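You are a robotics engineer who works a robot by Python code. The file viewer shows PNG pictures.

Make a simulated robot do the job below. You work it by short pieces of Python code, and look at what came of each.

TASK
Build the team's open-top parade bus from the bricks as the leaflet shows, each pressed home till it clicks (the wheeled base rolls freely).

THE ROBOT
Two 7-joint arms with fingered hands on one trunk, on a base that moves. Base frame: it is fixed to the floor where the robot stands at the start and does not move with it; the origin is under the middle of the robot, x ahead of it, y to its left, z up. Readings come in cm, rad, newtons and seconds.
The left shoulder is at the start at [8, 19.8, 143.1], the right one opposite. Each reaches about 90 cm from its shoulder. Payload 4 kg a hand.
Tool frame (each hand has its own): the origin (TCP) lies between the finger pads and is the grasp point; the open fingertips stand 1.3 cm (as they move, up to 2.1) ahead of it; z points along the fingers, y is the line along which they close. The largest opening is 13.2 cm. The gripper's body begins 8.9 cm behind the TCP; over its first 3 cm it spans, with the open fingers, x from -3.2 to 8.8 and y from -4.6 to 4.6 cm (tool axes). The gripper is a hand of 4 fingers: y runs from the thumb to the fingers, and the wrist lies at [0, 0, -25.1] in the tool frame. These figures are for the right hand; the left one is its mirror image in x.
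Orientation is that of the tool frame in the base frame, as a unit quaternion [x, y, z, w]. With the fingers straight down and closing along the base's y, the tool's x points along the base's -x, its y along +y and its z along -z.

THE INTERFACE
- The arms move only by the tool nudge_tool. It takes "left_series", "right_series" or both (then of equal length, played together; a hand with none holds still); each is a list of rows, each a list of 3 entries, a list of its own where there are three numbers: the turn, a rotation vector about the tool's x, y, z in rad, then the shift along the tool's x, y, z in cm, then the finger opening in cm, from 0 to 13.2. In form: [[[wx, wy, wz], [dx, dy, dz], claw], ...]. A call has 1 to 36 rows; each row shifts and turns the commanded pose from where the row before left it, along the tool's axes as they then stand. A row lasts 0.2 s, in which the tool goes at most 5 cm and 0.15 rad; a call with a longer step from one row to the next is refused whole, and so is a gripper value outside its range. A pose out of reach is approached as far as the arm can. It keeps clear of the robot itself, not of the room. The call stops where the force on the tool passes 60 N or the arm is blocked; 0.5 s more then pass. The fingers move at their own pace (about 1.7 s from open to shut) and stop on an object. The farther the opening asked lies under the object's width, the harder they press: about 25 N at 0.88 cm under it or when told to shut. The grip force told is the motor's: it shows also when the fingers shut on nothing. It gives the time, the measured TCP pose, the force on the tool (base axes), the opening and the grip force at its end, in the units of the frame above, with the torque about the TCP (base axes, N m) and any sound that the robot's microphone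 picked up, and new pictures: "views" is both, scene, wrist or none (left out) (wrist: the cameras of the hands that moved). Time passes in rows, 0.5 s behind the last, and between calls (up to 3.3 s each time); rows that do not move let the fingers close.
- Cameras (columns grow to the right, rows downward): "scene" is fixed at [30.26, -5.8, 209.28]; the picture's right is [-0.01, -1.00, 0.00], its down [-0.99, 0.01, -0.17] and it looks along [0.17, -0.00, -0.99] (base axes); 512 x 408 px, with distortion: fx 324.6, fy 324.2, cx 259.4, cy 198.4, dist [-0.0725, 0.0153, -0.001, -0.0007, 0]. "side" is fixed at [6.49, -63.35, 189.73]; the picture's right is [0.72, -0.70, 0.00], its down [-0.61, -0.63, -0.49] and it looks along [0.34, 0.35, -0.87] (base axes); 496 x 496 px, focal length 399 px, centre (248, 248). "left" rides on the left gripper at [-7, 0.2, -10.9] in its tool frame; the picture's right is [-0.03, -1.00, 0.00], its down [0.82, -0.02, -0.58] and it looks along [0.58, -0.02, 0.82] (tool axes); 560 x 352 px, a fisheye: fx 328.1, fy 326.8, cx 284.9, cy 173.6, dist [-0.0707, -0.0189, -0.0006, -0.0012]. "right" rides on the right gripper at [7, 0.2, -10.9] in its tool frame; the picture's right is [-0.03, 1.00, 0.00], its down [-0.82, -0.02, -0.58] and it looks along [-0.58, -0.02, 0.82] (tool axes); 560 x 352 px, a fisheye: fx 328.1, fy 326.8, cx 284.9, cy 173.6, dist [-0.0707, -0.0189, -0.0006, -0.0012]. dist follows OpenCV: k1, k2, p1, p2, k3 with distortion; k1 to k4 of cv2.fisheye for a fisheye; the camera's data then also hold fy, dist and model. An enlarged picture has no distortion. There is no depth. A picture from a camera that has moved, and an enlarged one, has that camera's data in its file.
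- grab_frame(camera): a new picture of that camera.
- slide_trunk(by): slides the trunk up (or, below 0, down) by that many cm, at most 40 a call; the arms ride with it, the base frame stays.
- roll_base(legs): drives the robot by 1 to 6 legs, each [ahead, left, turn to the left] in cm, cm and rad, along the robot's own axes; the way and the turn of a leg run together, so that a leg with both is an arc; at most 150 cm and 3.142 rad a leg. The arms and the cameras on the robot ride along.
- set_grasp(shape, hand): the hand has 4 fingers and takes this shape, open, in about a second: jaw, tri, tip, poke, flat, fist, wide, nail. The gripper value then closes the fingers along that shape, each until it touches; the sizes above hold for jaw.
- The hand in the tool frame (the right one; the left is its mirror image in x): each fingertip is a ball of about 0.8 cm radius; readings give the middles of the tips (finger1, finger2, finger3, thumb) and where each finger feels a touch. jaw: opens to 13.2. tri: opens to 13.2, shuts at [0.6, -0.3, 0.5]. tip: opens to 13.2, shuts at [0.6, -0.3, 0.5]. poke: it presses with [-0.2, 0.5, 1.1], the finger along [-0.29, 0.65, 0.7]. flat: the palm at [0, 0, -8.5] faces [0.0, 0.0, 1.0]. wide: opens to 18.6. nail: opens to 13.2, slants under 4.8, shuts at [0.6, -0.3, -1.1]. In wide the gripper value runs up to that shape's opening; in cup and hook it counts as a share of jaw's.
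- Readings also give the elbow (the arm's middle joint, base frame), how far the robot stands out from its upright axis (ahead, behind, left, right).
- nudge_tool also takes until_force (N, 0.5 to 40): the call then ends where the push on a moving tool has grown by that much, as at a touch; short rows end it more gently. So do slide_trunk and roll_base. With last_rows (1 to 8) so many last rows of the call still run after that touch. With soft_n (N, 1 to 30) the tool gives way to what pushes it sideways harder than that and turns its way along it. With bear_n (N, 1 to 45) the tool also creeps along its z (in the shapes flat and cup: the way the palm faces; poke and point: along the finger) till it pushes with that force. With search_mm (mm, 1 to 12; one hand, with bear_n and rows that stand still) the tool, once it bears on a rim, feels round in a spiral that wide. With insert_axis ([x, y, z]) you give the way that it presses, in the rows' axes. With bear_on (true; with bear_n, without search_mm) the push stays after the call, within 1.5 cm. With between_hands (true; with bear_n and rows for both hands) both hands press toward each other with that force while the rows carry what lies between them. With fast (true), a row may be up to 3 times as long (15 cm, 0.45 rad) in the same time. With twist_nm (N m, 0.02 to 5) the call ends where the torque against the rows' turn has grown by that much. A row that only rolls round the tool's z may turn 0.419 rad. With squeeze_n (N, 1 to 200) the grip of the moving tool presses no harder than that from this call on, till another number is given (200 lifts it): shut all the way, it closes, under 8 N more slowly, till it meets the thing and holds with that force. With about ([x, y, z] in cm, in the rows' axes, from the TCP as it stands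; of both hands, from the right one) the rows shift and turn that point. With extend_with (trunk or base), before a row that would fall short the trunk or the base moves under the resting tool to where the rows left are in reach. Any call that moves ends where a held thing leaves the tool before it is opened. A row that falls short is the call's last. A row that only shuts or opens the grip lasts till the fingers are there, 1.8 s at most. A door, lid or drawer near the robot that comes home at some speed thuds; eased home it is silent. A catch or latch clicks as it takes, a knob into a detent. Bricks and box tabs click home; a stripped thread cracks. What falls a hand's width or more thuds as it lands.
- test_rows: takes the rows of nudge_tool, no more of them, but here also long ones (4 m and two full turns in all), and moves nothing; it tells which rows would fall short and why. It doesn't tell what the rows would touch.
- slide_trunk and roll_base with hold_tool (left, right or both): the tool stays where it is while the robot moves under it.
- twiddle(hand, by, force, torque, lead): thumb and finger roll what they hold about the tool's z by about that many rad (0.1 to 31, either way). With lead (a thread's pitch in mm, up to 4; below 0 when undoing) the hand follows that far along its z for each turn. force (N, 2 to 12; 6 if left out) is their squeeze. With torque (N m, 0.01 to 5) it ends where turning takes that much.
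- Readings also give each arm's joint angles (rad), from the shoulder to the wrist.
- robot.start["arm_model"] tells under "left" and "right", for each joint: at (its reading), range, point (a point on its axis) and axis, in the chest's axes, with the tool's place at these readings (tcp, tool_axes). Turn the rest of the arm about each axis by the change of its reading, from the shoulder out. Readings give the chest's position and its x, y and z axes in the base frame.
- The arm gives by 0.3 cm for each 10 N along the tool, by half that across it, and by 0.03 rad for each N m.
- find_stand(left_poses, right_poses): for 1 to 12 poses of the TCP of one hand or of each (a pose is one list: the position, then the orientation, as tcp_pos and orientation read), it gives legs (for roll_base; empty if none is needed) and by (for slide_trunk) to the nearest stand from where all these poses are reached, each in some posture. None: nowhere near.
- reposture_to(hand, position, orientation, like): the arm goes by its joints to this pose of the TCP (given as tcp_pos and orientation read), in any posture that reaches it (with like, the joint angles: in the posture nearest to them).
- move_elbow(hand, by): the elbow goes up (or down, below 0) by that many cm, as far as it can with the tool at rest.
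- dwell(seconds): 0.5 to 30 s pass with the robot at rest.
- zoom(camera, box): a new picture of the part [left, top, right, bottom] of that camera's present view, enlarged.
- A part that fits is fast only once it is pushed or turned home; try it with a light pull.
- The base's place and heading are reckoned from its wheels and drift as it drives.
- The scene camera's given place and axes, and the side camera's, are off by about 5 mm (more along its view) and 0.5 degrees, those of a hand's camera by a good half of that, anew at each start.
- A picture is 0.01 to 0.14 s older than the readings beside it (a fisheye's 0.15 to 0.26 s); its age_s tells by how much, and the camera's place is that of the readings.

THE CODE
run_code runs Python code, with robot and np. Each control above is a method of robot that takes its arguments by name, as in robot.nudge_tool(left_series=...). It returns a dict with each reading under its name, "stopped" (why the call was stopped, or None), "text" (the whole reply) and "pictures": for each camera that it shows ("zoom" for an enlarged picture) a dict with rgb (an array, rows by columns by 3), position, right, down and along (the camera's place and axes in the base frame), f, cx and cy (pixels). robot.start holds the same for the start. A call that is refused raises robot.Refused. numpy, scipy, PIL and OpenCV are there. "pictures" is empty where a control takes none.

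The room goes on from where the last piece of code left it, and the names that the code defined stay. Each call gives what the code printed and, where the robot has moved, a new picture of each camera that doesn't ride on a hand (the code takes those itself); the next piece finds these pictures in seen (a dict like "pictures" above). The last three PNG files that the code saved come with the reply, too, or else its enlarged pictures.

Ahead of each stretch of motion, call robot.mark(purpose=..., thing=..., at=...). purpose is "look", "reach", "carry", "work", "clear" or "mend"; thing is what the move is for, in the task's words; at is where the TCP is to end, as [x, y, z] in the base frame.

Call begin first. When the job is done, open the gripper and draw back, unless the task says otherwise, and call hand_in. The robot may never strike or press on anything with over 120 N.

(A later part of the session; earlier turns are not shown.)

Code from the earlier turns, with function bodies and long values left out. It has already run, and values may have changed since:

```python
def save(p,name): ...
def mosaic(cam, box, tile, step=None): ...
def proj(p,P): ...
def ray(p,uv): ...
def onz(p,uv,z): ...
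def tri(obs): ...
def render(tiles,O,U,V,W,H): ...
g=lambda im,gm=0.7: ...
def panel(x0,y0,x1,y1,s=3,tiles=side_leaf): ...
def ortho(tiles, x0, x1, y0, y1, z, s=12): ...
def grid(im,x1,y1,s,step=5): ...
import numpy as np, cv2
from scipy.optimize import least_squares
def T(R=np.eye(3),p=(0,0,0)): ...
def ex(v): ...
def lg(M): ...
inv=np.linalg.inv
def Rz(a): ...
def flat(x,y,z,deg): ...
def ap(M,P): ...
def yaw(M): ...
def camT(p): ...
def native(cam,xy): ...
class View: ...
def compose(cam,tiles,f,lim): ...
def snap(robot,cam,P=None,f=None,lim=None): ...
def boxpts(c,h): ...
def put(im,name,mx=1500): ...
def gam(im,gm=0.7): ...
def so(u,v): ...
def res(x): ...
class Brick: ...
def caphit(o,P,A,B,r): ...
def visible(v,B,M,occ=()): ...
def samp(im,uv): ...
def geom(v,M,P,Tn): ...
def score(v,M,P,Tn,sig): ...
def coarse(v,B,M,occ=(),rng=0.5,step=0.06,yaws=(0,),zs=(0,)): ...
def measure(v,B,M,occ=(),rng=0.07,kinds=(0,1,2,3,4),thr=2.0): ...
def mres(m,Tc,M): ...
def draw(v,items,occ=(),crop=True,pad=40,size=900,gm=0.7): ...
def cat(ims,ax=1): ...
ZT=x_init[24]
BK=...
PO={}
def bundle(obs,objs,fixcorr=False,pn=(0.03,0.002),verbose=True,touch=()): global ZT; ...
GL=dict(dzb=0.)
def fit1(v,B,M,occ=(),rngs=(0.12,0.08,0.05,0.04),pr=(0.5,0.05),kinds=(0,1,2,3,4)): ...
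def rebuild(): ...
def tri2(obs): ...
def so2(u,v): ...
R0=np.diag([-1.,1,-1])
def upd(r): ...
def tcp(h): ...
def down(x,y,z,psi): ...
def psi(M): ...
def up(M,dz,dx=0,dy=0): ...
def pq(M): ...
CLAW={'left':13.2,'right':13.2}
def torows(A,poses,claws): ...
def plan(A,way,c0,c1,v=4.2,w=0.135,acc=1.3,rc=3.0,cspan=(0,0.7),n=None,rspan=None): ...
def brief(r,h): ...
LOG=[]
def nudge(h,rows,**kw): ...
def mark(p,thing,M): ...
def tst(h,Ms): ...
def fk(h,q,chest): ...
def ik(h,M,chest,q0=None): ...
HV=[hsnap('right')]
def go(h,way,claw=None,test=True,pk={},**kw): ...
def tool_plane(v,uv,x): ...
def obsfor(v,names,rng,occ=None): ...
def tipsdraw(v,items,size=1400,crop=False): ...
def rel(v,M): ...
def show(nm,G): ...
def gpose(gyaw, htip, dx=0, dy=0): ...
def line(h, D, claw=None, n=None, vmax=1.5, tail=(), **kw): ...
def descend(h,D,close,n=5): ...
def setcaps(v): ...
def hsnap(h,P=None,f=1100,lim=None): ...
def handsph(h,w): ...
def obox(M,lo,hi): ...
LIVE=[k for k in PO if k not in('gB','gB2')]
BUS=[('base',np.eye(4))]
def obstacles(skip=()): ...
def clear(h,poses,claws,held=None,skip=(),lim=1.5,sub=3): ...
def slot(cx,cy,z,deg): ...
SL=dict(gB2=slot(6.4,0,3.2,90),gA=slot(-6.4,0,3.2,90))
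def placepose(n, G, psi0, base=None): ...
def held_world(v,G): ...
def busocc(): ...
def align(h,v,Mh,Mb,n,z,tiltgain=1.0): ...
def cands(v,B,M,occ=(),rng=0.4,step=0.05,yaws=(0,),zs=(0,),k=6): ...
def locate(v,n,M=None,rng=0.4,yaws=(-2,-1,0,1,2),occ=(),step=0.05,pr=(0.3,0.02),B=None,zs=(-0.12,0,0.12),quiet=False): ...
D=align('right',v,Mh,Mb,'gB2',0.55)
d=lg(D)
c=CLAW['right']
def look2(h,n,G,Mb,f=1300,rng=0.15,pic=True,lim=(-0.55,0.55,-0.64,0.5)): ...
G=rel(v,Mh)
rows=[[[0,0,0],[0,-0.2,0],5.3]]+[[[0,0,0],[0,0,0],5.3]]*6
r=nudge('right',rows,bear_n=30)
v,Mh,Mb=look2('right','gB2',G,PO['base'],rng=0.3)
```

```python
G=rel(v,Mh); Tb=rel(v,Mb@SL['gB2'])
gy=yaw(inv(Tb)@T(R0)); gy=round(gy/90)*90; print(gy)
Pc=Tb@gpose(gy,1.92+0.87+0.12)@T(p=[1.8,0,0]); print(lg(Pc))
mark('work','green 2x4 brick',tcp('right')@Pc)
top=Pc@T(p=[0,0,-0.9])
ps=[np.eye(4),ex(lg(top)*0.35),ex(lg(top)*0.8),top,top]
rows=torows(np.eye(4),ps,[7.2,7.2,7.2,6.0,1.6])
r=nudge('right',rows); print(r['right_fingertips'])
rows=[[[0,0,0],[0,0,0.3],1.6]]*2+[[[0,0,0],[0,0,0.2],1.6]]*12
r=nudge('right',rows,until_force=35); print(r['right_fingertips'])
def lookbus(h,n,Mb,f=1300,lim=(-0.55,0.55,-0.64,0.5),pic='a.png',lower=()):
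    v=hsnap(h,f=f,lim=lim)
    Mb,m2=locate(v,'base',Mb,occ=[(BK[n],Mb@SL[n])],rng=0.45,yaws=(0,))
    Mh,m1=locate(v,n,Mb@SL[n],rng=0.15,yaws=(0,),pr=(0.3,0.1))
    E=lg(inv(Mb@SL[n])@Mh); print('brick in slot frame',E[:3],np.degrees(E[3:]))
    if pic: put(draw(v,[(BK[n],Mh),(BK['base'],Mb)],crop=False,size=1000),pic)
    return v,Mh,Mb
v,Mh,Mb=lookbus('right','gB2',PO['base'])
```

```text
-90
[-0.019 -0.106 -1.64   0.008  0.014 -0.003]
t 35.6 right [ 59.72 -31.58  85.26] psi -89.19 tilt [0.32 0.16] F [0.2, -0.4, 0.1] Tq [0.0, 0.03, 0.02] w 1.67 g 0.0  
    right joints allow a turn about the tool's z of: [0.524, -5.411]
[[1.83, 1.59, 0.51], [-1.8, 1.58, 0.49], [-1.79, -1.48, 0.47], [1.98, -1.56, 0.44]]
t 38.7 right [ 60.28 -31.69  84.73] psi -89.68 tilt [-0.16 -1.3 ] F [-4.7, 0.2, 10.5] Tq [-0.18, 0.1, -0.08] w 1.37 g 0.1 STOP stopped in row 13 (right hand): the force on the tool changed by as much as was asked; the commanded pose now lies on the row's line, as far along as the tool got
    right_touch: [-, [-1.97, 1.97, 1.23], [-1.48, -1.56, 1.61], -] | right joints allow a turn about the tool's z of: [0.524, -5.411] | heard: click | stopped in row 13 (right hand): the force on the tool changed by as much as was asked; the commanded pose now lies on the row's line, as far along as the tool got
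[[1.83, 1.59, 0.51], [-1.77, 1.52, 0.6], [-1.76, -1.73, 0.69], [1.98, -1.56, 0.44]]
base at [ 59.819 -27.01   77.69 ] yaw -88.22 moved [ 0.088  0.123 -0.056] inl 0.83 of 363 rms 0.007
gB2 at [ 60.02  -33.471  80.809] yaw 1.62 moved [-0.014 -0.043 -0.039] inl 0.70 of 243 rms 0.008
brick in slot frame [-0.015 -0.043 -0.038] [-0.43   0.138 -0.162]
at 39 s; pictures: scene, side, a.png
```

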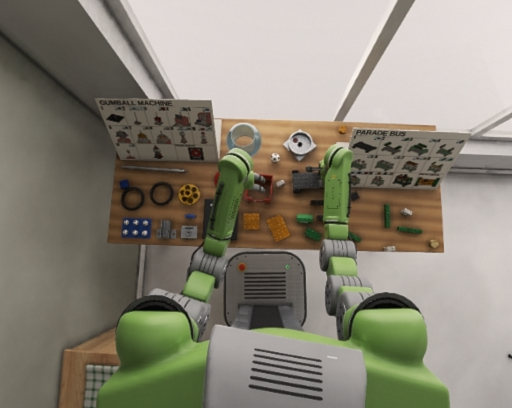

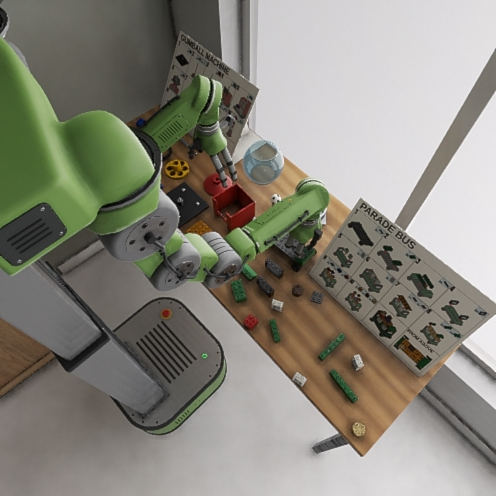

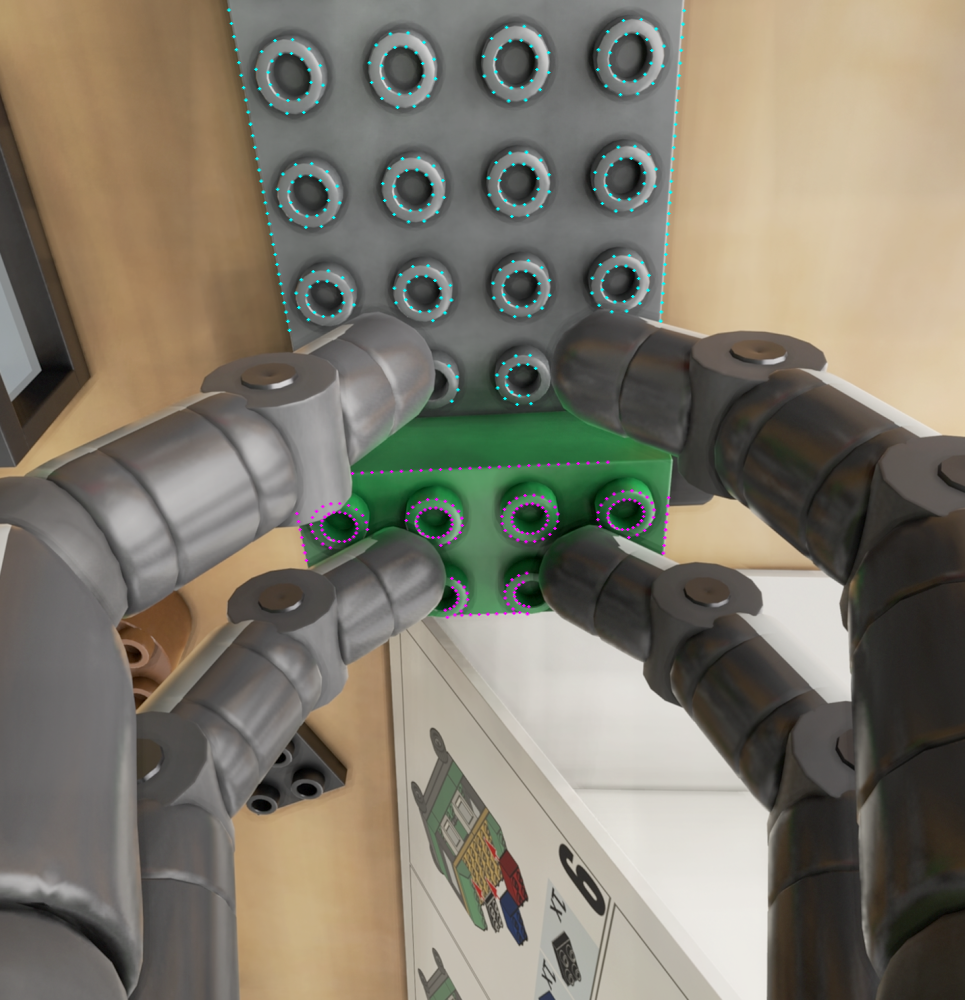

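```python
class Asm:
    def __init__(s,parts,use=None):
        s.parts=parts; s.studs=np.zeros((99,2)); P=[];Tn=[];K=[]
        for i,(B,L) in enumerate(parts):
            if use is not None and i not in use: continue
            p=ap(L,B.P); keep=np.ones(len(p),bool)
            for j,(B2,L2) in enumerate(parts):
                if j!=i:
                    q=ap(inv(L2),p); keep&=~((np.abs(q[:,0])<B2.a-0.05)&(np.abs(q[:,1])<B2.b-0.05)&(q[:,2]>B2.z0-0.05)&(q[:,2]<B2.h+0.02))
            P.append(p[keep]);Tn.append((B.Tn@L[:3,:3].T)[keep]);K.append(B.K[keep])
        s.P=np.vstack(P);s.Tn=np.vstack(Tn);s.K=np.concatenate(K)
    def hit(s,o,P,e=0.03,studs=True):
        out=np.zeros(len(P),bool)
        for B,L in s.parts:
            Li=inv(L); i=~out; out[i]|=B.hit(ap(Li,o),ap(Li,P[i]),e,studs=studs and len(B.studs)<10)
        return out
def mkbus(): BK['bus']=Asm([(BK[n],L) for n,L in BUS])
def seat(n):
    BUS.append((n,SL[n])); mkbus()
    if n in LIVE: LIVE.remove(n)
seat('gB2'); PO['base']=flat(Mb[0,3],Mb[1,3],ZT,yaw(Mb))
def grasp_at(n,gyaw,htip,dx=0,dy=0,off=0): return PO[n]@gpose(gyaw,htip,dx,dy)@T(p=[off,0,0])
for gy in(0,180):
  for dx in(-0.6,-0.3,0,0.3,0.6):
    Mg=grasp_at('gA',gy,1.45,dx); print(gy,dx,round(psi(Mg)),clear('right',[up(Mg,3),up(Mg,1.5),Mg],[4.2]*3,skip=('gA',)))
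print(tst('right',[up(tcp('right'),4),up(grasp_at('gA',0,1.45),8),grasp_at('gA',0,1.45)])['text'])
for t in LOG[-3:]: print([l for l in t.split('\n') if l.startswith(('chest','right_joint','trunk'))])
```

```text
0 -0.6 -118 {'slope': (-0.32, 2, 35), 'slope^': (-0.31, 2, 36), 'kB': (0.49, 2, 38), 'kB^': (0.74, 2, 39)}
0 -0.3 -118 {'slope': (-0.23, 2, 35), 'slope^': (-0.1, 2, 36), 'kB': (0.31, 2, 38), 'kB^': (0.57, 2, 39)}
0 0 -118 {'slope': (-0.07, 2, 35), 'slope^': (0.16, 2, 36), 'kB': (0.18, 2, 38), 'kB^': (0.43, 2, 39)}
0 0.3 -118 {'kB': (0.11, 2, 38), 'slope': (0.16, 2, 35), 'kB^': (0.34, 2, 39), 'slope^': (0.43, 2, 36)}
0 0.6 -118 {'kB': (0.12, 2, 38), 'kB^': (0.32, 2, 39), 'slope': (0.42, 2, 35), 'slope^': (0.71, 2, 36)}
180 -0.6 62 {'slope': (-0.32, 2, 2), 'slope^': (-0.31, 2, 3), 'kB': (0.49, 2, 5), 'kB^': (0.74, 2, 6)}
180 -0.3 62 {'slope': (-0.23, 2, 2), 'slope^': (-0.1, 2, 3), 'kB': (0.31, 2, 5), 'kB^': (0.57, 2, 6)}
180 0 62 {'slope': (-0.07, 2, 2), 'slope^': (0.16, 2, 3), 'kB': (0.18, 2, 5), 'kB^': (0.43, 2, 6)}
180 0.3 62 {'kB': (0.11, 2, 5), 'slope': (0.16, 2, 2), 'kB^': (0.34, 2, 6), 'slope^': (0.43, 2, 3)}
180 0.6 62 {'kB': (0.12, 2, 5), 'kB^': (0.32, 2, 6), 'slope': (0.42, 2, 2), 'slope^': (0.71, 2, 3)}
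right hand would fall short: row 3 (row 3: joint 7 at its end (1 is at the shoulder); short by 2.8 cm and 0.0 rad; another posture of the arm reaches the last pose; with extend_with the robot looks for a place from which the rows are in reach)
right fingertips at the last pose, as now bent (base frame): [[40.1, -26.2, 78.6], [38.3, -29.3, 78.5], [35.6, -27.9, 78.4], [37.3, -24.6, 78.7]]
['right_joint angles: [0.086, 0.171, 0.204, 1.185, 2.525, 1.888, 2.436]', 'trunk travel left (down, up): [-83.7, 0.3]', 'chest position: [9.24, -7.9, 142.72]', 'chest axes: [[1.0, -0.0005, -0.0019], [0.0005, 1.0, 0.0003], [0.0019, -0.0003, 1.0]]']
['right_joint angles: [0.093, 0.138, 0.262, 1.237, 2.475, 2.012, 2.365]', 'trunk travel left (down, up): [-83.7, 0.3]', 'chest position: [9.28, -7.92, 142.72]', 'chest axes: [[1.0, -0.0004, -0.0021], [0.0004, 1.0, 0.0004], [0.0021, -0.0004, 1.0]]']
['right_joint angles: [0.08, 0.164, 0.239, 1.21, 2.475, 1.967, 2.409]', 'trunk travel left (down, up): [-83.7, 0.3]', 'chest position: [9.08, -7.98, 142.79]', 'chest axes: [[1.0, -0.0005, -0.0006], [0.0005, 1.0, 0.0002], [0.0006, -0.0002, 1.0]]']
at 39 s; pictures: scene, side
```

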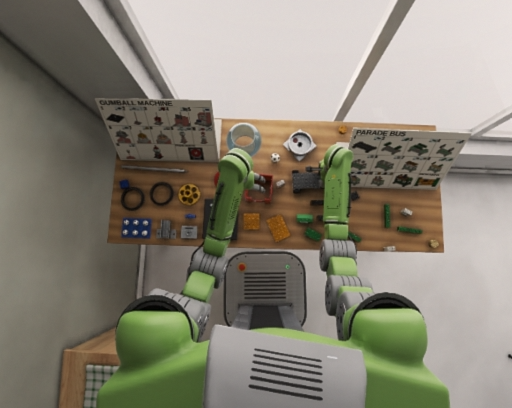

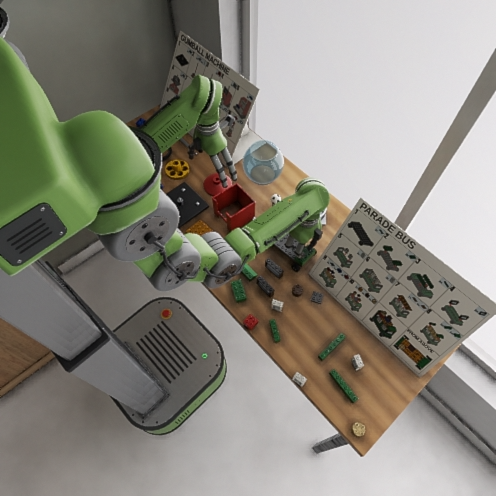

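```python
GR={}
def approach(h,n,thing,gyaw,htip,w,dx=0,dy=0,off=0,lift=4,zc=None,hover=2.6,via=(),pk=None,do=True,force=None,pre=None):
    GR[n]=gpose(gyaw,htip,dx,dy)@T(p=[off,0,0]); Mg=PO[n]@GR[n]; A=tcp(h); hov=up(Mg,hover)
    zc=zc or max(A[2,3]+lift,hov[2,3]+2)
    way=[up(A,lift)]+list(via)+[[hov[0,3],hov[1,3],max(zc,hov[2,3]+1.5)],hov]
    pk=dict(dict(cspan=(0.2,0.7)),**(pk or {})); plan.force=force
    ps,cl=plan(A,way,pre or CLAW[h],w,**pk); print('rows',len(ps),'psi',round(psi(Mg)),'way',clear(h,ps[1:],cl[1:],lim=1.0)); print('at grasp',clear(h,[hov,Mg],[w,w],skip=(n,),lim=1.0))
    rows=torows(A,ps,cl)
    if pre: rows=[[[0,0,0],[0,0,0],pre]]+rows
    t=robot.test_rows(**{h+'_series':rows})['text']
    if not t.startswith('every row'): print(t); return
    if not do: return
    mark('reach',thing,Mg); nudge(h,rows)
    return aim(h,n)
def aim(h,n,rng=0.45,yaws=(-1.5,0,1.5)):
    v=hsnap(h,f=1100); M,m=locate(v,n,rng=rng,yaws=yaws); G=rel(v,M); show('brick',G); D=G@GR[n]; print('to go',lg(D))
    put(tipsdraw(v,[(BK[n],M)],size=1100),'a.png'); HV.append(v); GL['D']=D; GL['m']=m; return D
approach('right','gA','green 2x4 brick',180,1.45,4.0,dx=0.4,dy=-0.15,lift=3.5,zc=87.5,force=151,do=False)
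```

```text
rows 24 psi 62 way {'leaflet': (3.79, 0, 14)}
at grasp {'kB': (0.28, 1, 5), 'slope': (0.35, 1, 2), 'kB^': (0.47, 1, 6), 'slope^': (0.55, 1, 3)}
at 39 s; pictures: scene, side
```

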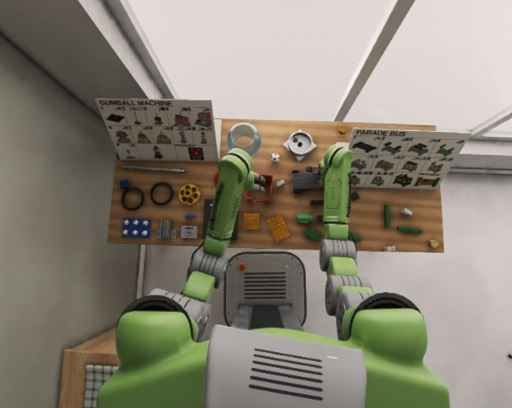

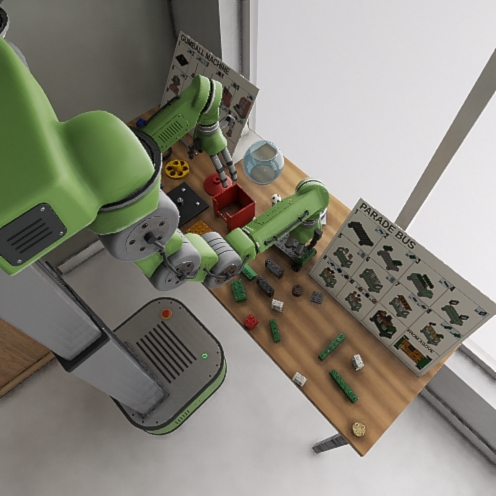

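```python
OVR={}
_tcp=tcp
def tcp(h):
    return OVR[h] if h in OVR else _tcp(h)
def nudge(h,rows,**kw):
    pre=tcp(h)
    r=upd(robot.nudge_tool(**{h+'_series':rows},**kw));CLAW[h]=rows[-1][2];LOG.append(r['text']);OVR.pop(h,None);brief(r,h)
    if r['stopped'] and "row's line" in r['stopped']:
        import re
        k=int(re.search(r'row (\d+)',r['stopped']).group(1)); M=pre
        for w_,d_,c_ in rows[:k]: M=M@ex(np.r_[d_,w_])
        M=M.copy(); M[2,3]=_tcp(h)[2,3]; OVR[h]=M
    return r
OVR['right']=down(59.72,-31.58,84.6,-89.2)
D=approach('right','gA','green 2x4 brick',180,1.45,4.0,dx=0.4,dy=-0.15,lift=3.5,zc=87.5,force=151)
def fixedbus(pic='b.png',rng=0.5,extra=()):
    P=ap(PO['base'],boxpts([0,0,6],[12,7,6.5])); out=[];ims=[]
    for c in('scene','side'):
        v=snap(robot,c,P); M,m=locate(v,'bus',PO['base'],rng=rng,yaws=(-1,0,1),zs=(0,),pr=(0.3,0.002),step=0.06); out.append((v,M,m)); ims.append(draw(v,[(BK['bus'],M)],crop=False,size=700))
    put(cat(ims),pic); return out
o=fixedbus()
```

```text
rows 24 psi 62 way {'leaflet': (3.89, 0, 18)}
at grasp {'kB': (0.28, 1, 5), 'slope': (0.35, 1, 2), 'kB^': (0.47, 1, 6), 'slope^': (0.55, 1, 3)}
t 44.1 right [ 38.2  -27.29  81.75] psi 61.59 tilt [0.2  0.79] F [-1.0, 0.1, -0.2] Tq [-0.03, -0.01, 0.0] w 3.86 g 0.1  
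    right joints allow a turn about the tool's z of: [2.967, -2.967]
gA at [ 37.795 -27.143  77.424] yaw -117.93 moved [-0.099 -0.177 -0.319] inl 0.73 of 477 rms 0.008
brick [-0.088  0.401  4.341] yaw -179.59 tilt [-0.42  0.67]
to go [ 0.336  0.533  2.394 -0.007 -0.012 -0.007]
bus at [ 59.987 -27.101  77.873] yaw -86.96 moved [ 0.168 -0.09   0.13 ] inl 0.85 of 1478 rms 0.018
bus at [ 59.94  -27.188  77.888] yaw -86.98 moved [ 0.121 -0.178  0.145] inl 0.79 of 1552 rms 0.017
at 44 s; pictures: scene, side, a.png, b.png
```

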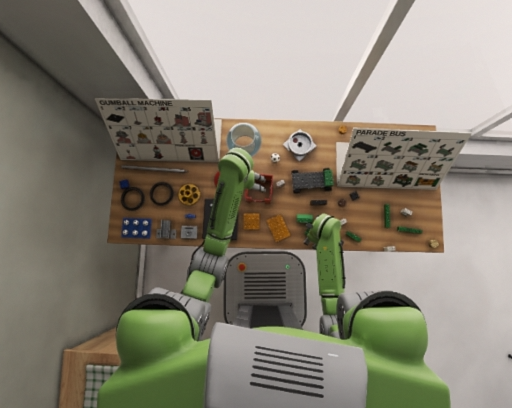

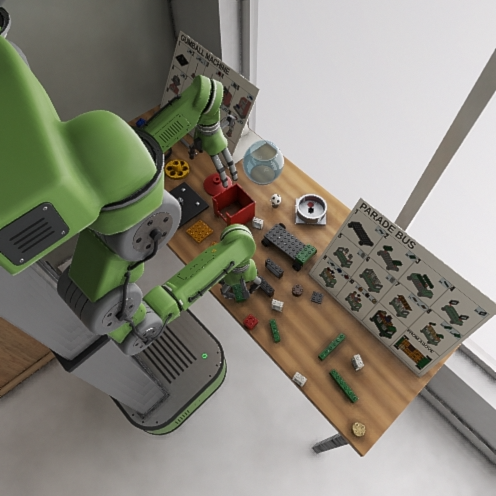

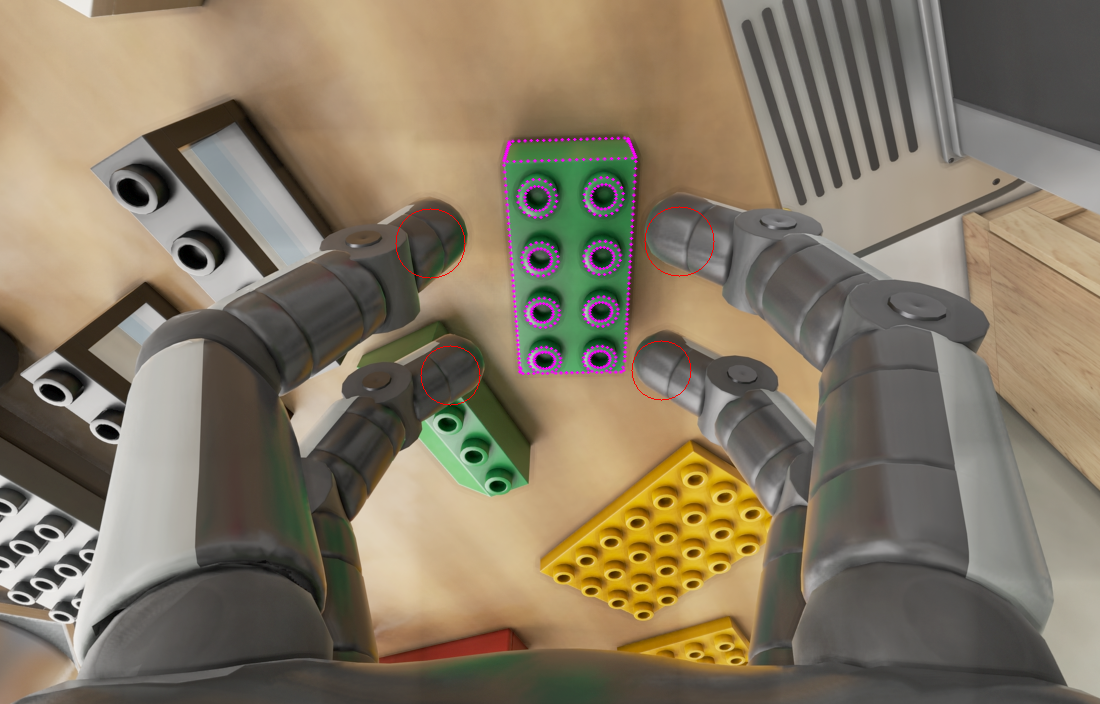

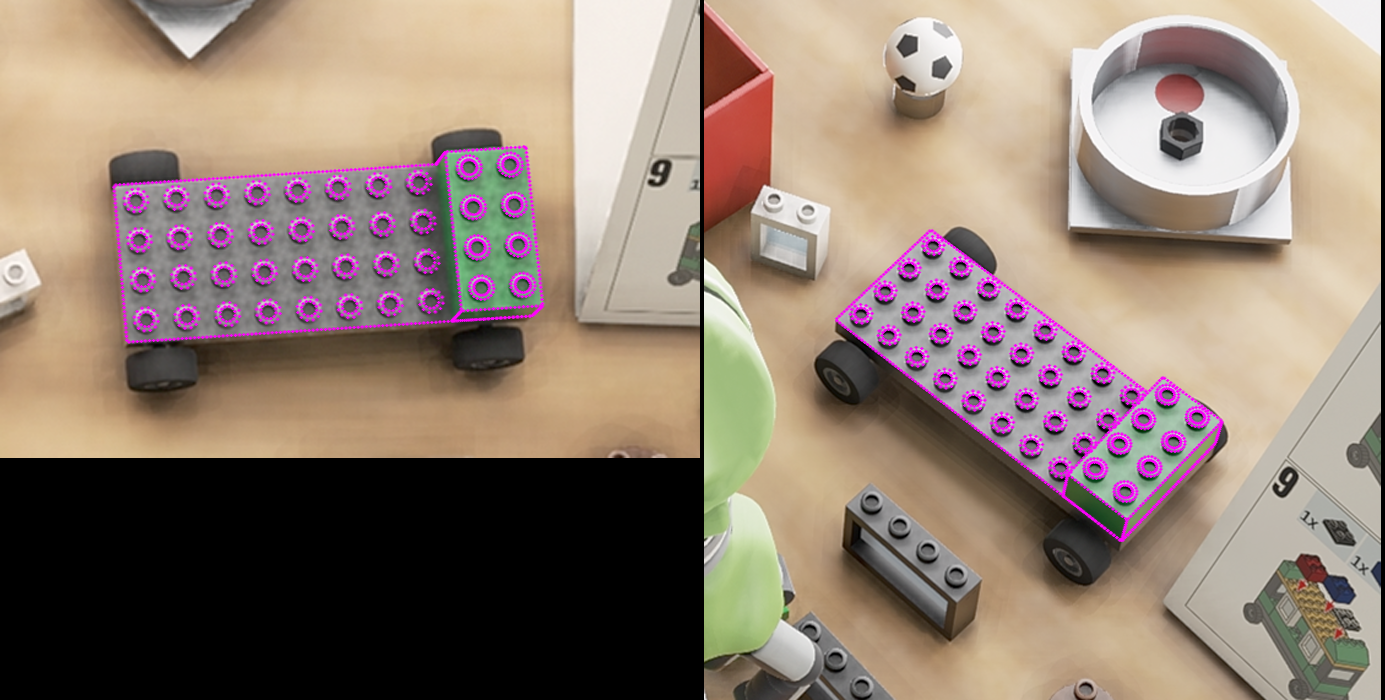

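```python
def nudge(h,rows,**kw):
    r=upd(robot.nudge_tool(**{h+'_series':rows},**kw));CLAW[h]=rows[-1][2];LOG.append(r['text']);brief(r,h);return r
OVR.clear(); tcp=_tcp
def setbus(o):
    # both fixed cameras together, the bus standing flat on the table
    M=PO['base']; ms=[(v,m) for v,Mv,m in o if m is not None and m['n']>40]
    f=lambda x:np.concatenate([mres(m,v.pose(),flat(x[0],x[1],ZT+x[3],x[2])) for v,m in ms]+[[x[3]/0.02]])
    x=least_squares(f,[M[0,3],M[1,3],yaw(M),0]).x; PO['base']=flat(x[0],x[1],ZT,x[2]); print('bus',x)
setbus(o)
GH={}
def grip(h,n,close,D=None,nrows=4):
    D=GL['D'] if D is None else D
    r=descend(h,D,close,n=nrows); print(r[h+'_fingertips'])
    v=hsnap(h,f=1300,lim=(-0.62,0.62,-0.64,0.5)); M,m=locate(v,n,held_world(v,inv(GR[n])),rng=0.4,yaws=(-3,-1.5,0,1.5,3),pr=(0.3,0.1)); GH[n]=rel(v,M); show('held',GH[n])
    put(draw(v,[(BK[n],M)],crop=False,size=900),'a.png'); return v
v=grip('right','gA',2.2)
def carry(h,n,thing,psi0,lift=5,zc=None,via=(),hover=1.2,do=True,pk=None,force=None,claw=None,wopen=None):
    G=GH[n]; tg=placepose(n,G,psi0); A=tcp(h); hov=up(tg,hover); zc=zc or max(A[2,3]+lift,hov[2,3]+2.5)
    way=[up(A,lift)]+list(via)+[[hov[0,3],hov[1,3],max(zc,hov[2,3]+2)],hov]; c=CLAW[h] if claw is None else claw
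    pk=dict(dict(cspan=(0.2,0.4)),**(pk or {})); plan.force=force
    ps,cl=plan(A,way,CLAW[h],c,**pk); w=GL.get('w',CLAW[h]+0.9)
    print('rows',len(ps),'psi',round(psi(tg)),'way',clear(h,ps[1:],[w]*len(ps),held=(BK[n],G),skip=(n,),lim=1.0)); print('at seat',clear(h,[hov,tg],[w,w+0.8],skip=(n,),lim=1.0))
    rows=torows(A,ps,cl); t=robot.test_rows(**{h+'_series':rows})['text']
    if not t.startswith('every row'): print(t); return
    if not do: return
    mark('carry',thing,tg); r=nudge(h,rows); print(r[h+'_fingertips'])
    return look3(h,n)
def look3(h,n,rng=0.25,f=1300,lim=(-0.62,0.62,-0.64,0.5),brng=0.5,pic='a.png'):
    v=hsnap(h,f=f,lim=lim)
    Mh,m1=locate(v,n,held_world(v,GH[n]),rng=rng,step=0.05,yaws=(-1,0,1),pr=(0.3,0.1))
    Mb,m2=locate(v,'bus',PO['base'],occ=[(BK[n],Mh)],rng=brng,yaws=(0,))
    E=lg(inv(Mb@SL[n])@Mh); GH[n]=rel(v,Mh); show('held',GH[n]); print('>>> in slot frame',E[:3],np.degrees(E[3:]).round(2),' bus tilt',np.degrees(lg(inv(PO['base'])@Mb)[3:5]).round(2))
    if pic: put(draw(v,[(BK[n],Mh),(BK['bus'],Mb)],crop=False,size=1000),pic)
    GL['look']=(v,Mh,Mb); GL['E']=E; GL['ms']=(m1,m2); return v,Mh,Mb
carry('right','gA','green 2x4 brick',0,lift=6,zc=87,do=False)
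```

```text
bus [ 60.021 -27.128 -86.852  -0.018]
t 46.7 right [ 37.53 -27.34  79.35] psi 62.01 tilt [-0.26 -0.02] F [0.0, 0.2, 1.5] Tq [0.01, -0.01, 0.0] w 2.83 g 17.4  
    left_mean force: [0.07, 0.27, 0.04] | right_mean force: [-0.45, 0.2, 1.42] | right_touch: [[1.9, 1.6, 0.48], [-1.75, 1.61, 0.49], [-1.93, -1.64, 0.41], [1.82, -1.42, 0.5]] | right joints allow a turn about the tool's z of: [2.967, -2.967]
[[1.81, 2.21, 0.43], [-1.73, 2.16, 0.5], [-1.78, -2.08, 0.37], [1.85, -1.97, 0.46]]
gA at [ 37.624 -26.922  77.725] yaw -119.26 moved [-0.162  0.092  0.378] inl 0.76 of 472 rms 0.008
held [-0.406  0.038  1.572] yaw 178.65 tilt [0.05 0.19]
rows 13 psi 4 way {'bus:base^': (0.78, 11, 64)}
at seat {'bus:base^': (-0.15, 1, 0), 'bus:base': (0.27, 1, 0)}
at 47 s; pictures: scene, side, a.png
```

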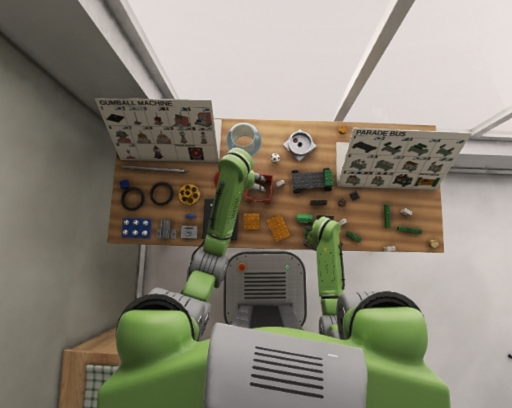

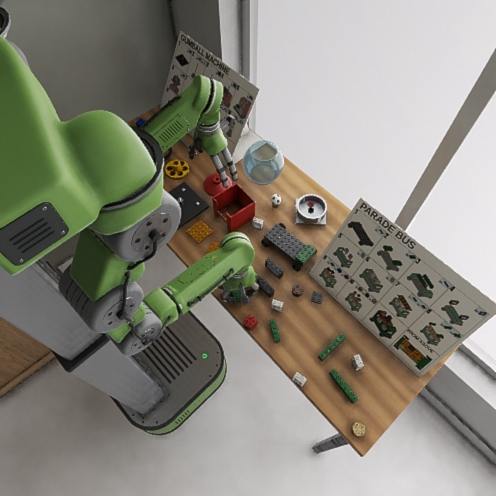

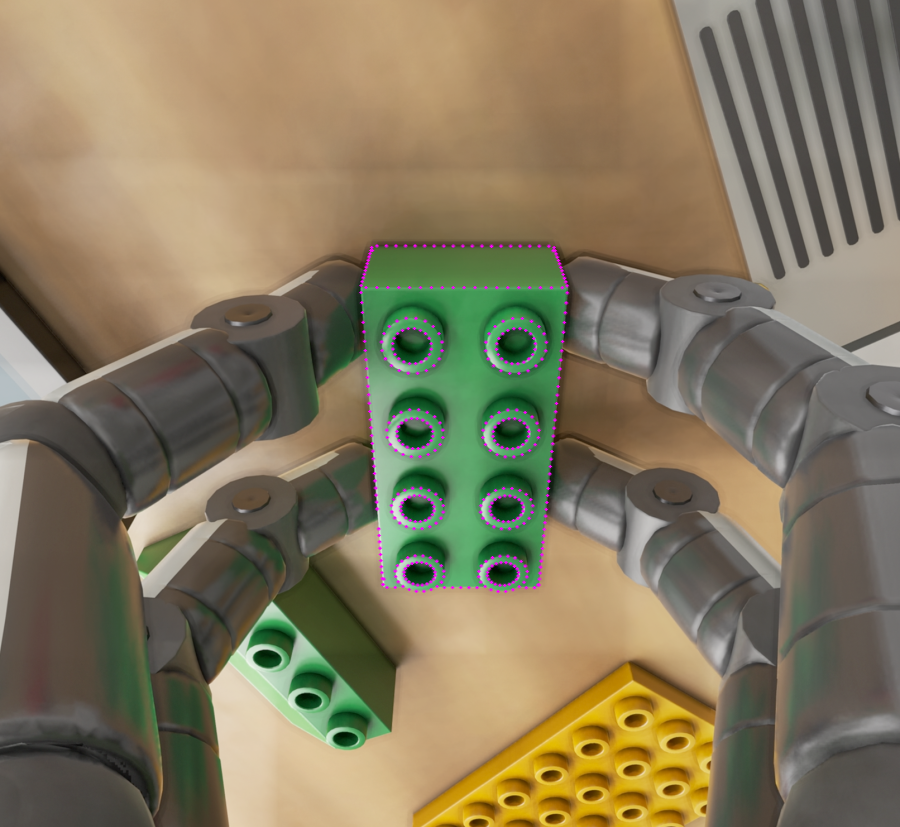

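```python
def still(c,n=2): return [[[0,0,0],[0,0,0],c]]*n
_nudge=nudge
def nudge(h,rows,settle=None,**kw):
    if settle is None: settle=0 if kw else 2
    return _nudge(h,rows+still(rows[-1][2],min(settle,36-len(rows))),**kw)
mark('mend','green 2x4 brick',up(tcp('right'),0.45))
r=nudge('right',[[[0,0,0],[0,0,0],3.7],[[0,0,0],[0,0,-0.25],3.7],[[0,0,0],[0,0,-0.2],3.7],[[0,0,0],[0,0,0],3.7],[[0,0,0],[0,0,0],1.9]],settle=1); print(r['right_fingertips'])
v=hsnap('right',f=1300,lim=(-0.62,0.62,-0.64,0.5)); M,m=locate(v,'gA',held_world(v,T(p=[0,0,0.45])@GH['gA']),rng=0.3,pr=(0.3,0.1)); GH['gA']=rel(v,M); show('held',GH['gA'])
assert 1.85<GH['gA'][2,3]<2.2
GL['w']=3.0
carry('right','gA','green 2x4 brick',0,lift=6,zc=87.5);
```

```text
t 49.6 right [ 37.54 -27.45  79.79] psi 62.01 tilt [-0.26 -0.02] F [0.0, 0.0, -0.5] Tq [0.01, 0.02, -0.06] w 2.61 g 21.0  
    left_mean force: [0.1, 0.16, -0.14] | right_mean force: [0.01, 0.04, 0.0] | right_touch: [[1.78, 1.65, 0.5], [-1.82, 1.64, 0.56], [-1.8, -1.44, 0.5], [1.9, -1.51, 0.47]] | right joints allow a turn about the tool's z of: [2.967, -2.967]
[[1.81, 2.2, 0.48], [-1.73, 2.16, 0.5], [-1.81, -1.99, 0.59], [1.85, -1.97, 0.46]]
gA at [ 37.712 -26.948  77.922] yaw -118.71 moved [-0.004  0.071  0.097] inl 0.76 of 446 rms 0.008
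held [-0.466  0.074  1.926] yaw 179.17 tilt [ 0.06 -0.38]
rows 13 psi 4 way {'bus:base^': (0.78, 11, 64)}
at seat {'bus:base^': (0.19, 1, 22), 'bus:base': (0.61, 1, 22)}
t 52.7 right [ 59.16 -20.73  83.91] psi 3.90 tilt [ 0.14 -0.68] F [0.5, 0.6, -0.9] Tq [0.03, -0.01, 0.0] w 2.61 g 21.0  
    left_mean force: [-0.17, 0.12, 0.2] | right_mean force: [0.73, -0.05, 0.15] | right_touch: [[1.76, 1.69, 0.51], [-1.86, 1.61, 0.57], [-1.9, -1.54, 0.43], [1.9, -1.47, 0.49]] | right joints allow a turn about the tool's z of: [1.92, -4.014]
[[1.81, 2.2, 0.48], [-1.73, 2.16, 0.5], [-1.81, -1.99, 0.59], [1.85, -1.97, 0.46]]
gA at [ 59.531 -20.622  82.245] yaw -177.12 moved [ 0.002 -0.013 -0.003] inl 0.77 of 446 rms 0.008
bus at [ 59.805 -27.107  77.822] yaw -86.77 moved [-0.215  0.021  0.078] inl 0.67 of 256 rms 0.010
held [-0.467  0.062  1.929] yaw 179.09 tilt [ 0.17 -0.49]
>>> in slot frame [-0.098 -0.089  1.224] [ 0.27 -0.06 -0.35]  bus tilt [ 0.07 -0.01]
at 53 s; pictures: scene, side, a.png
```

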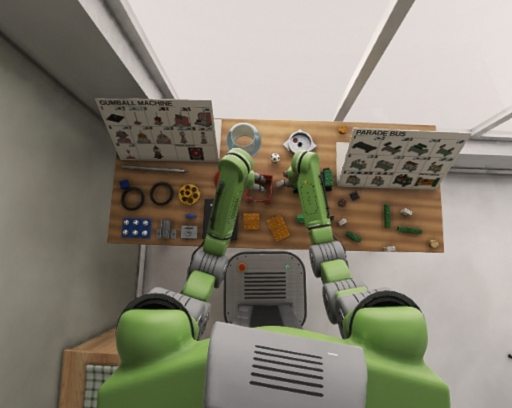

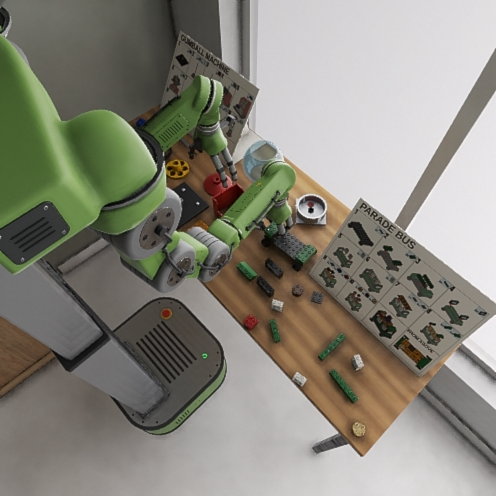

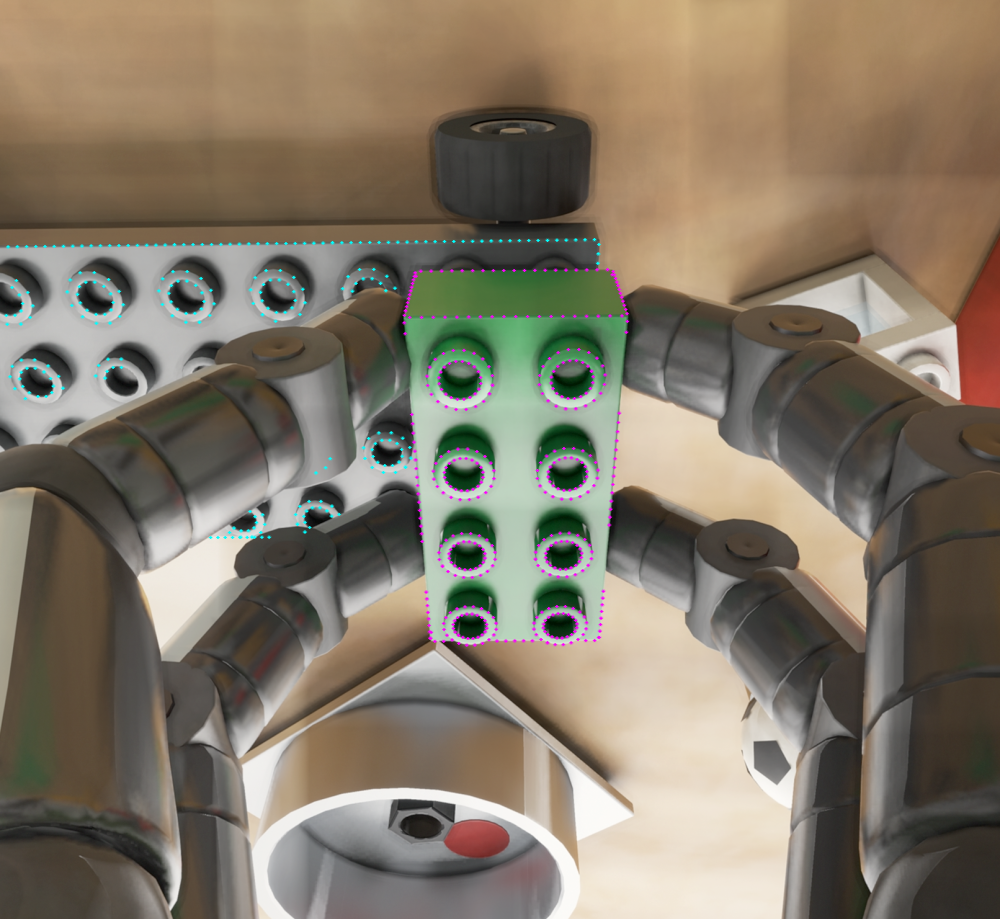

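```python
def lower(h,n,z=0.55,tiltgain=1.0,lim=(-0.9,0.9,-0.64,0.5),f=1200,bias=(0,0)):
    v,Mh,Mb=GL['look']; D=align(h,v,Mh,Mb@T(p=[bias[0],bias[1],0]),n,z,tiltgain); print('move',lg(D)); line(h,D,n=3 if abs(D[2,3])>0.3 else 1)
    return look3(h,n,rng=0.1,lim=lim,f=f)
lower('right','gA');
```

```text
move [ 0.105 -0.099  0.675 -0.005 -0.001 -0.006]
t 53.8 right [ 59.04 -21.09  83.41] psi 4.47 tilt [-0.21 -0.58] F [-0.1, 0.6, 0.4] Tq [-0.03, -0.04, -0.02] w 2.61 g 20.6  
    left_mean force: [0.23, -0.19, 0.27] | right_mean force: [0.14, 0.07, 0.32] | right_touch: [[1.73, 1.71, 0.48], [-1.85, 1.54, 0.52], [-1.9, -1.61, 0.51], [1.91, -1.54, 0.48]] | right joints allow a turn about the tool's z of: [1.92, -4.014]
gA at [ 59.459 -20.949  81.623] yaw -176.36 moved [-0.007  0.003  0.01 ] inl 0.77 of 446 rms 0.007
bus at [ 59.88  -27.172  77.836] yaw -86.83 moved [-0.141 -0.043  0.092] inl 0.69 of 367 rms 0.009
held [-0.46   0.065  1.919] yaw 179.10 tilt [ 0.12 -0.55]
>>> in slot frame [0.094 0.177 0.609] [-0.37  0.28  0.48]  bus tilt [-0.27 -0.2 ]
at 54 s; pictures: scene, side, a.png
```

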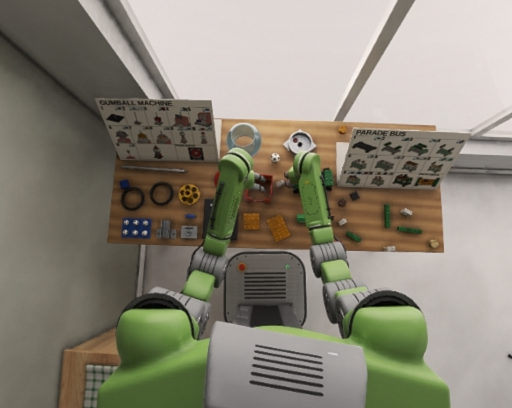

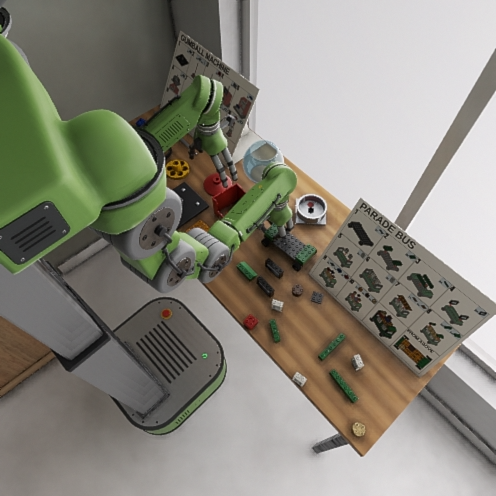

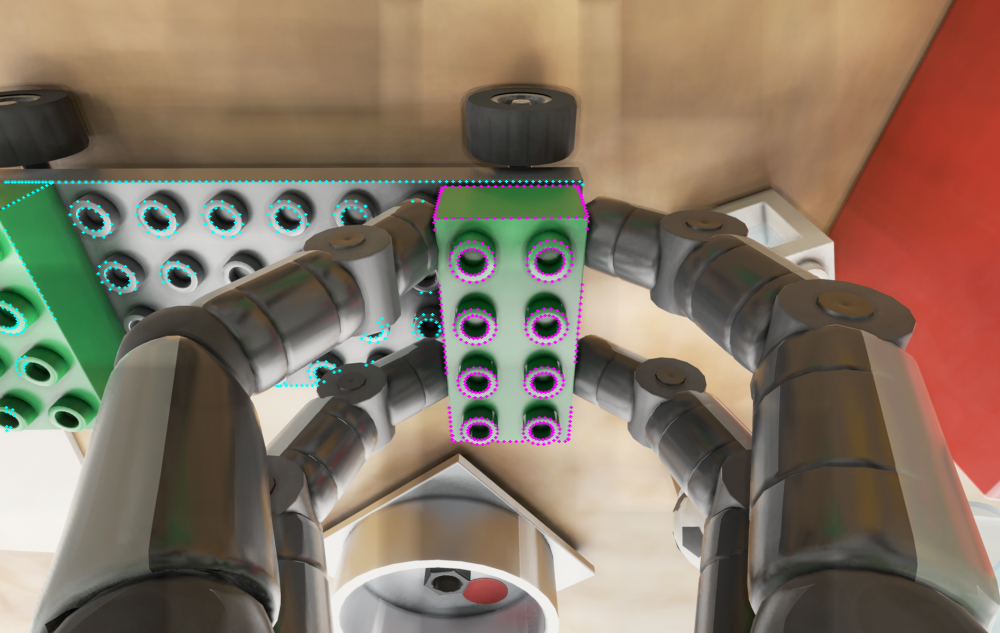

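```python
lower('right','gA',z=0.52);
```

```text
move [-0.106  0.19   0.089  0.006  0.005  0.008]
t 54.5 right [ 59.23 -20.81  83.3 ] psi 3.78 tilt [ 0.13 -0.57] F [-0.4, -0.3, 0.3] Tq [-0.02, 0.02, -0.02] w 2.61 g 20.8  
    left_mean force: [0.14, -0.05, -0.17] | right_mean force: [0.53, 0.58, -0.16] | right_touch: [[1.88, 1.71, 0.49], [-1.74, 1.62, 0.55], [-1.78, -1.52, 0.5], [1.97, -1.53, 0.48]] | right joints allow a turn about the tool's z of: [1.92, -4.189]
gA at [ 59.515 -20.769  81.58 ] yaw -176.91 moved [ 0.003 -0.002 -0.003] inl 0.77 of 446 rms 0.007
bus at [ 59.791 -27.226  77.897] yaw -86.92 moved [-0.23  -0.098  0.153] inl 0.66 of 381 rms 0.009
held [-0.463  0.063  1.923] yaw 179.09 tilt [ 0.17 -0.52]
>>> in slot frame [-0.058 -0.05   0.506] [0.16 0.18 0.01]  bus tilt [-0.22 -0.2 ]
at 55 s; pictures: scene, side, a.png
```

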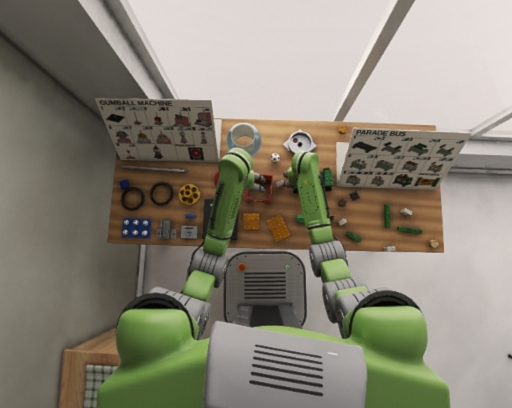

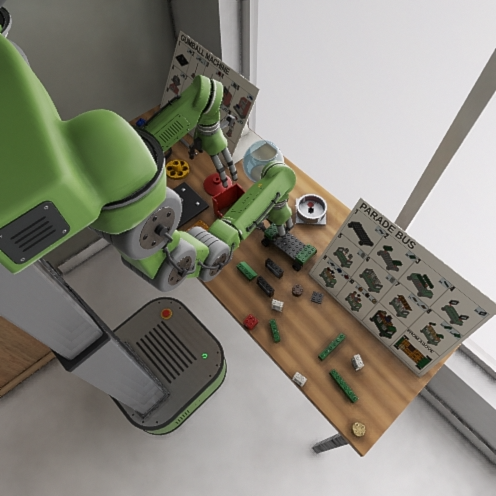

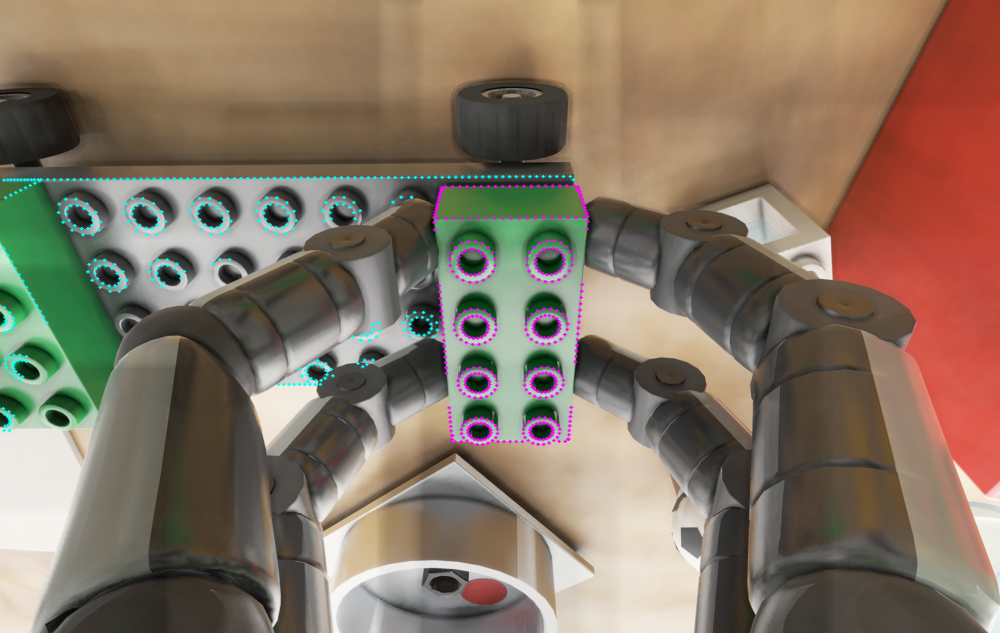

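```python
mark('work','green 2x4 brick',tcp('right')@T(p=[0,0,0.5]))
r=nudge('right',still(CLAW['right'],5),bear_n=35,search_mm=2); print(r['right_fingertips'])
look3('right','gA',rng=0.3,lim=(-0.9,0.9,-0.64,0.5),f=1200);
```

```text
t 71.4 right [ 58.97 -20.68  82.92] psi 4.46 tilt [1.57 0.86] F [-4.5, 0.4, 8.9] Tq [-0.03, -0.12, 0.03] w 2.77 g 24.8  
    left_mean force: [-0.02, -0.03, -0.01] | right_mean force: [-1.28, -0.09, 6.69] | right_touch: [[1.81, 1.76, 0.38], [-1.76, 1.59, 0.51], [-1.79, -1.55, 0.4], [1.88, -1.44, 0.39]] | right joints allow a turn about the tool's z of: [1.92, -4.189] | the right tool went since the first touch: [-0.16, 0.15, -0.39]
[[1.76, 2.23, 0.41], [-1.73, 2.16, 0.5], [-1.87, -2.02, 0.38], [1.9, -1.91, 0.47]]
gA at [ 59.31  -20.571  81.057] yaw -176.42 moved [0.013 0.014 0.115] inl 0.77 of 444 rms 0.007
bus at [ 59.702 -26.989  77.78 ] yaw -86.60 moved [-0.318  0.139  0.036] inl 0.69 of 324 rms 0.009
held [-0.474  0.073  1.807] yaw 179.24 tilt [0.96 0.87]
>>> in slot frame [ 0.022 -0.015  0.108] [2.34 0.05 0.18]  bus tilt [-0.19 -0.28]
at 72 s; pictures: scene, side, a.png
```

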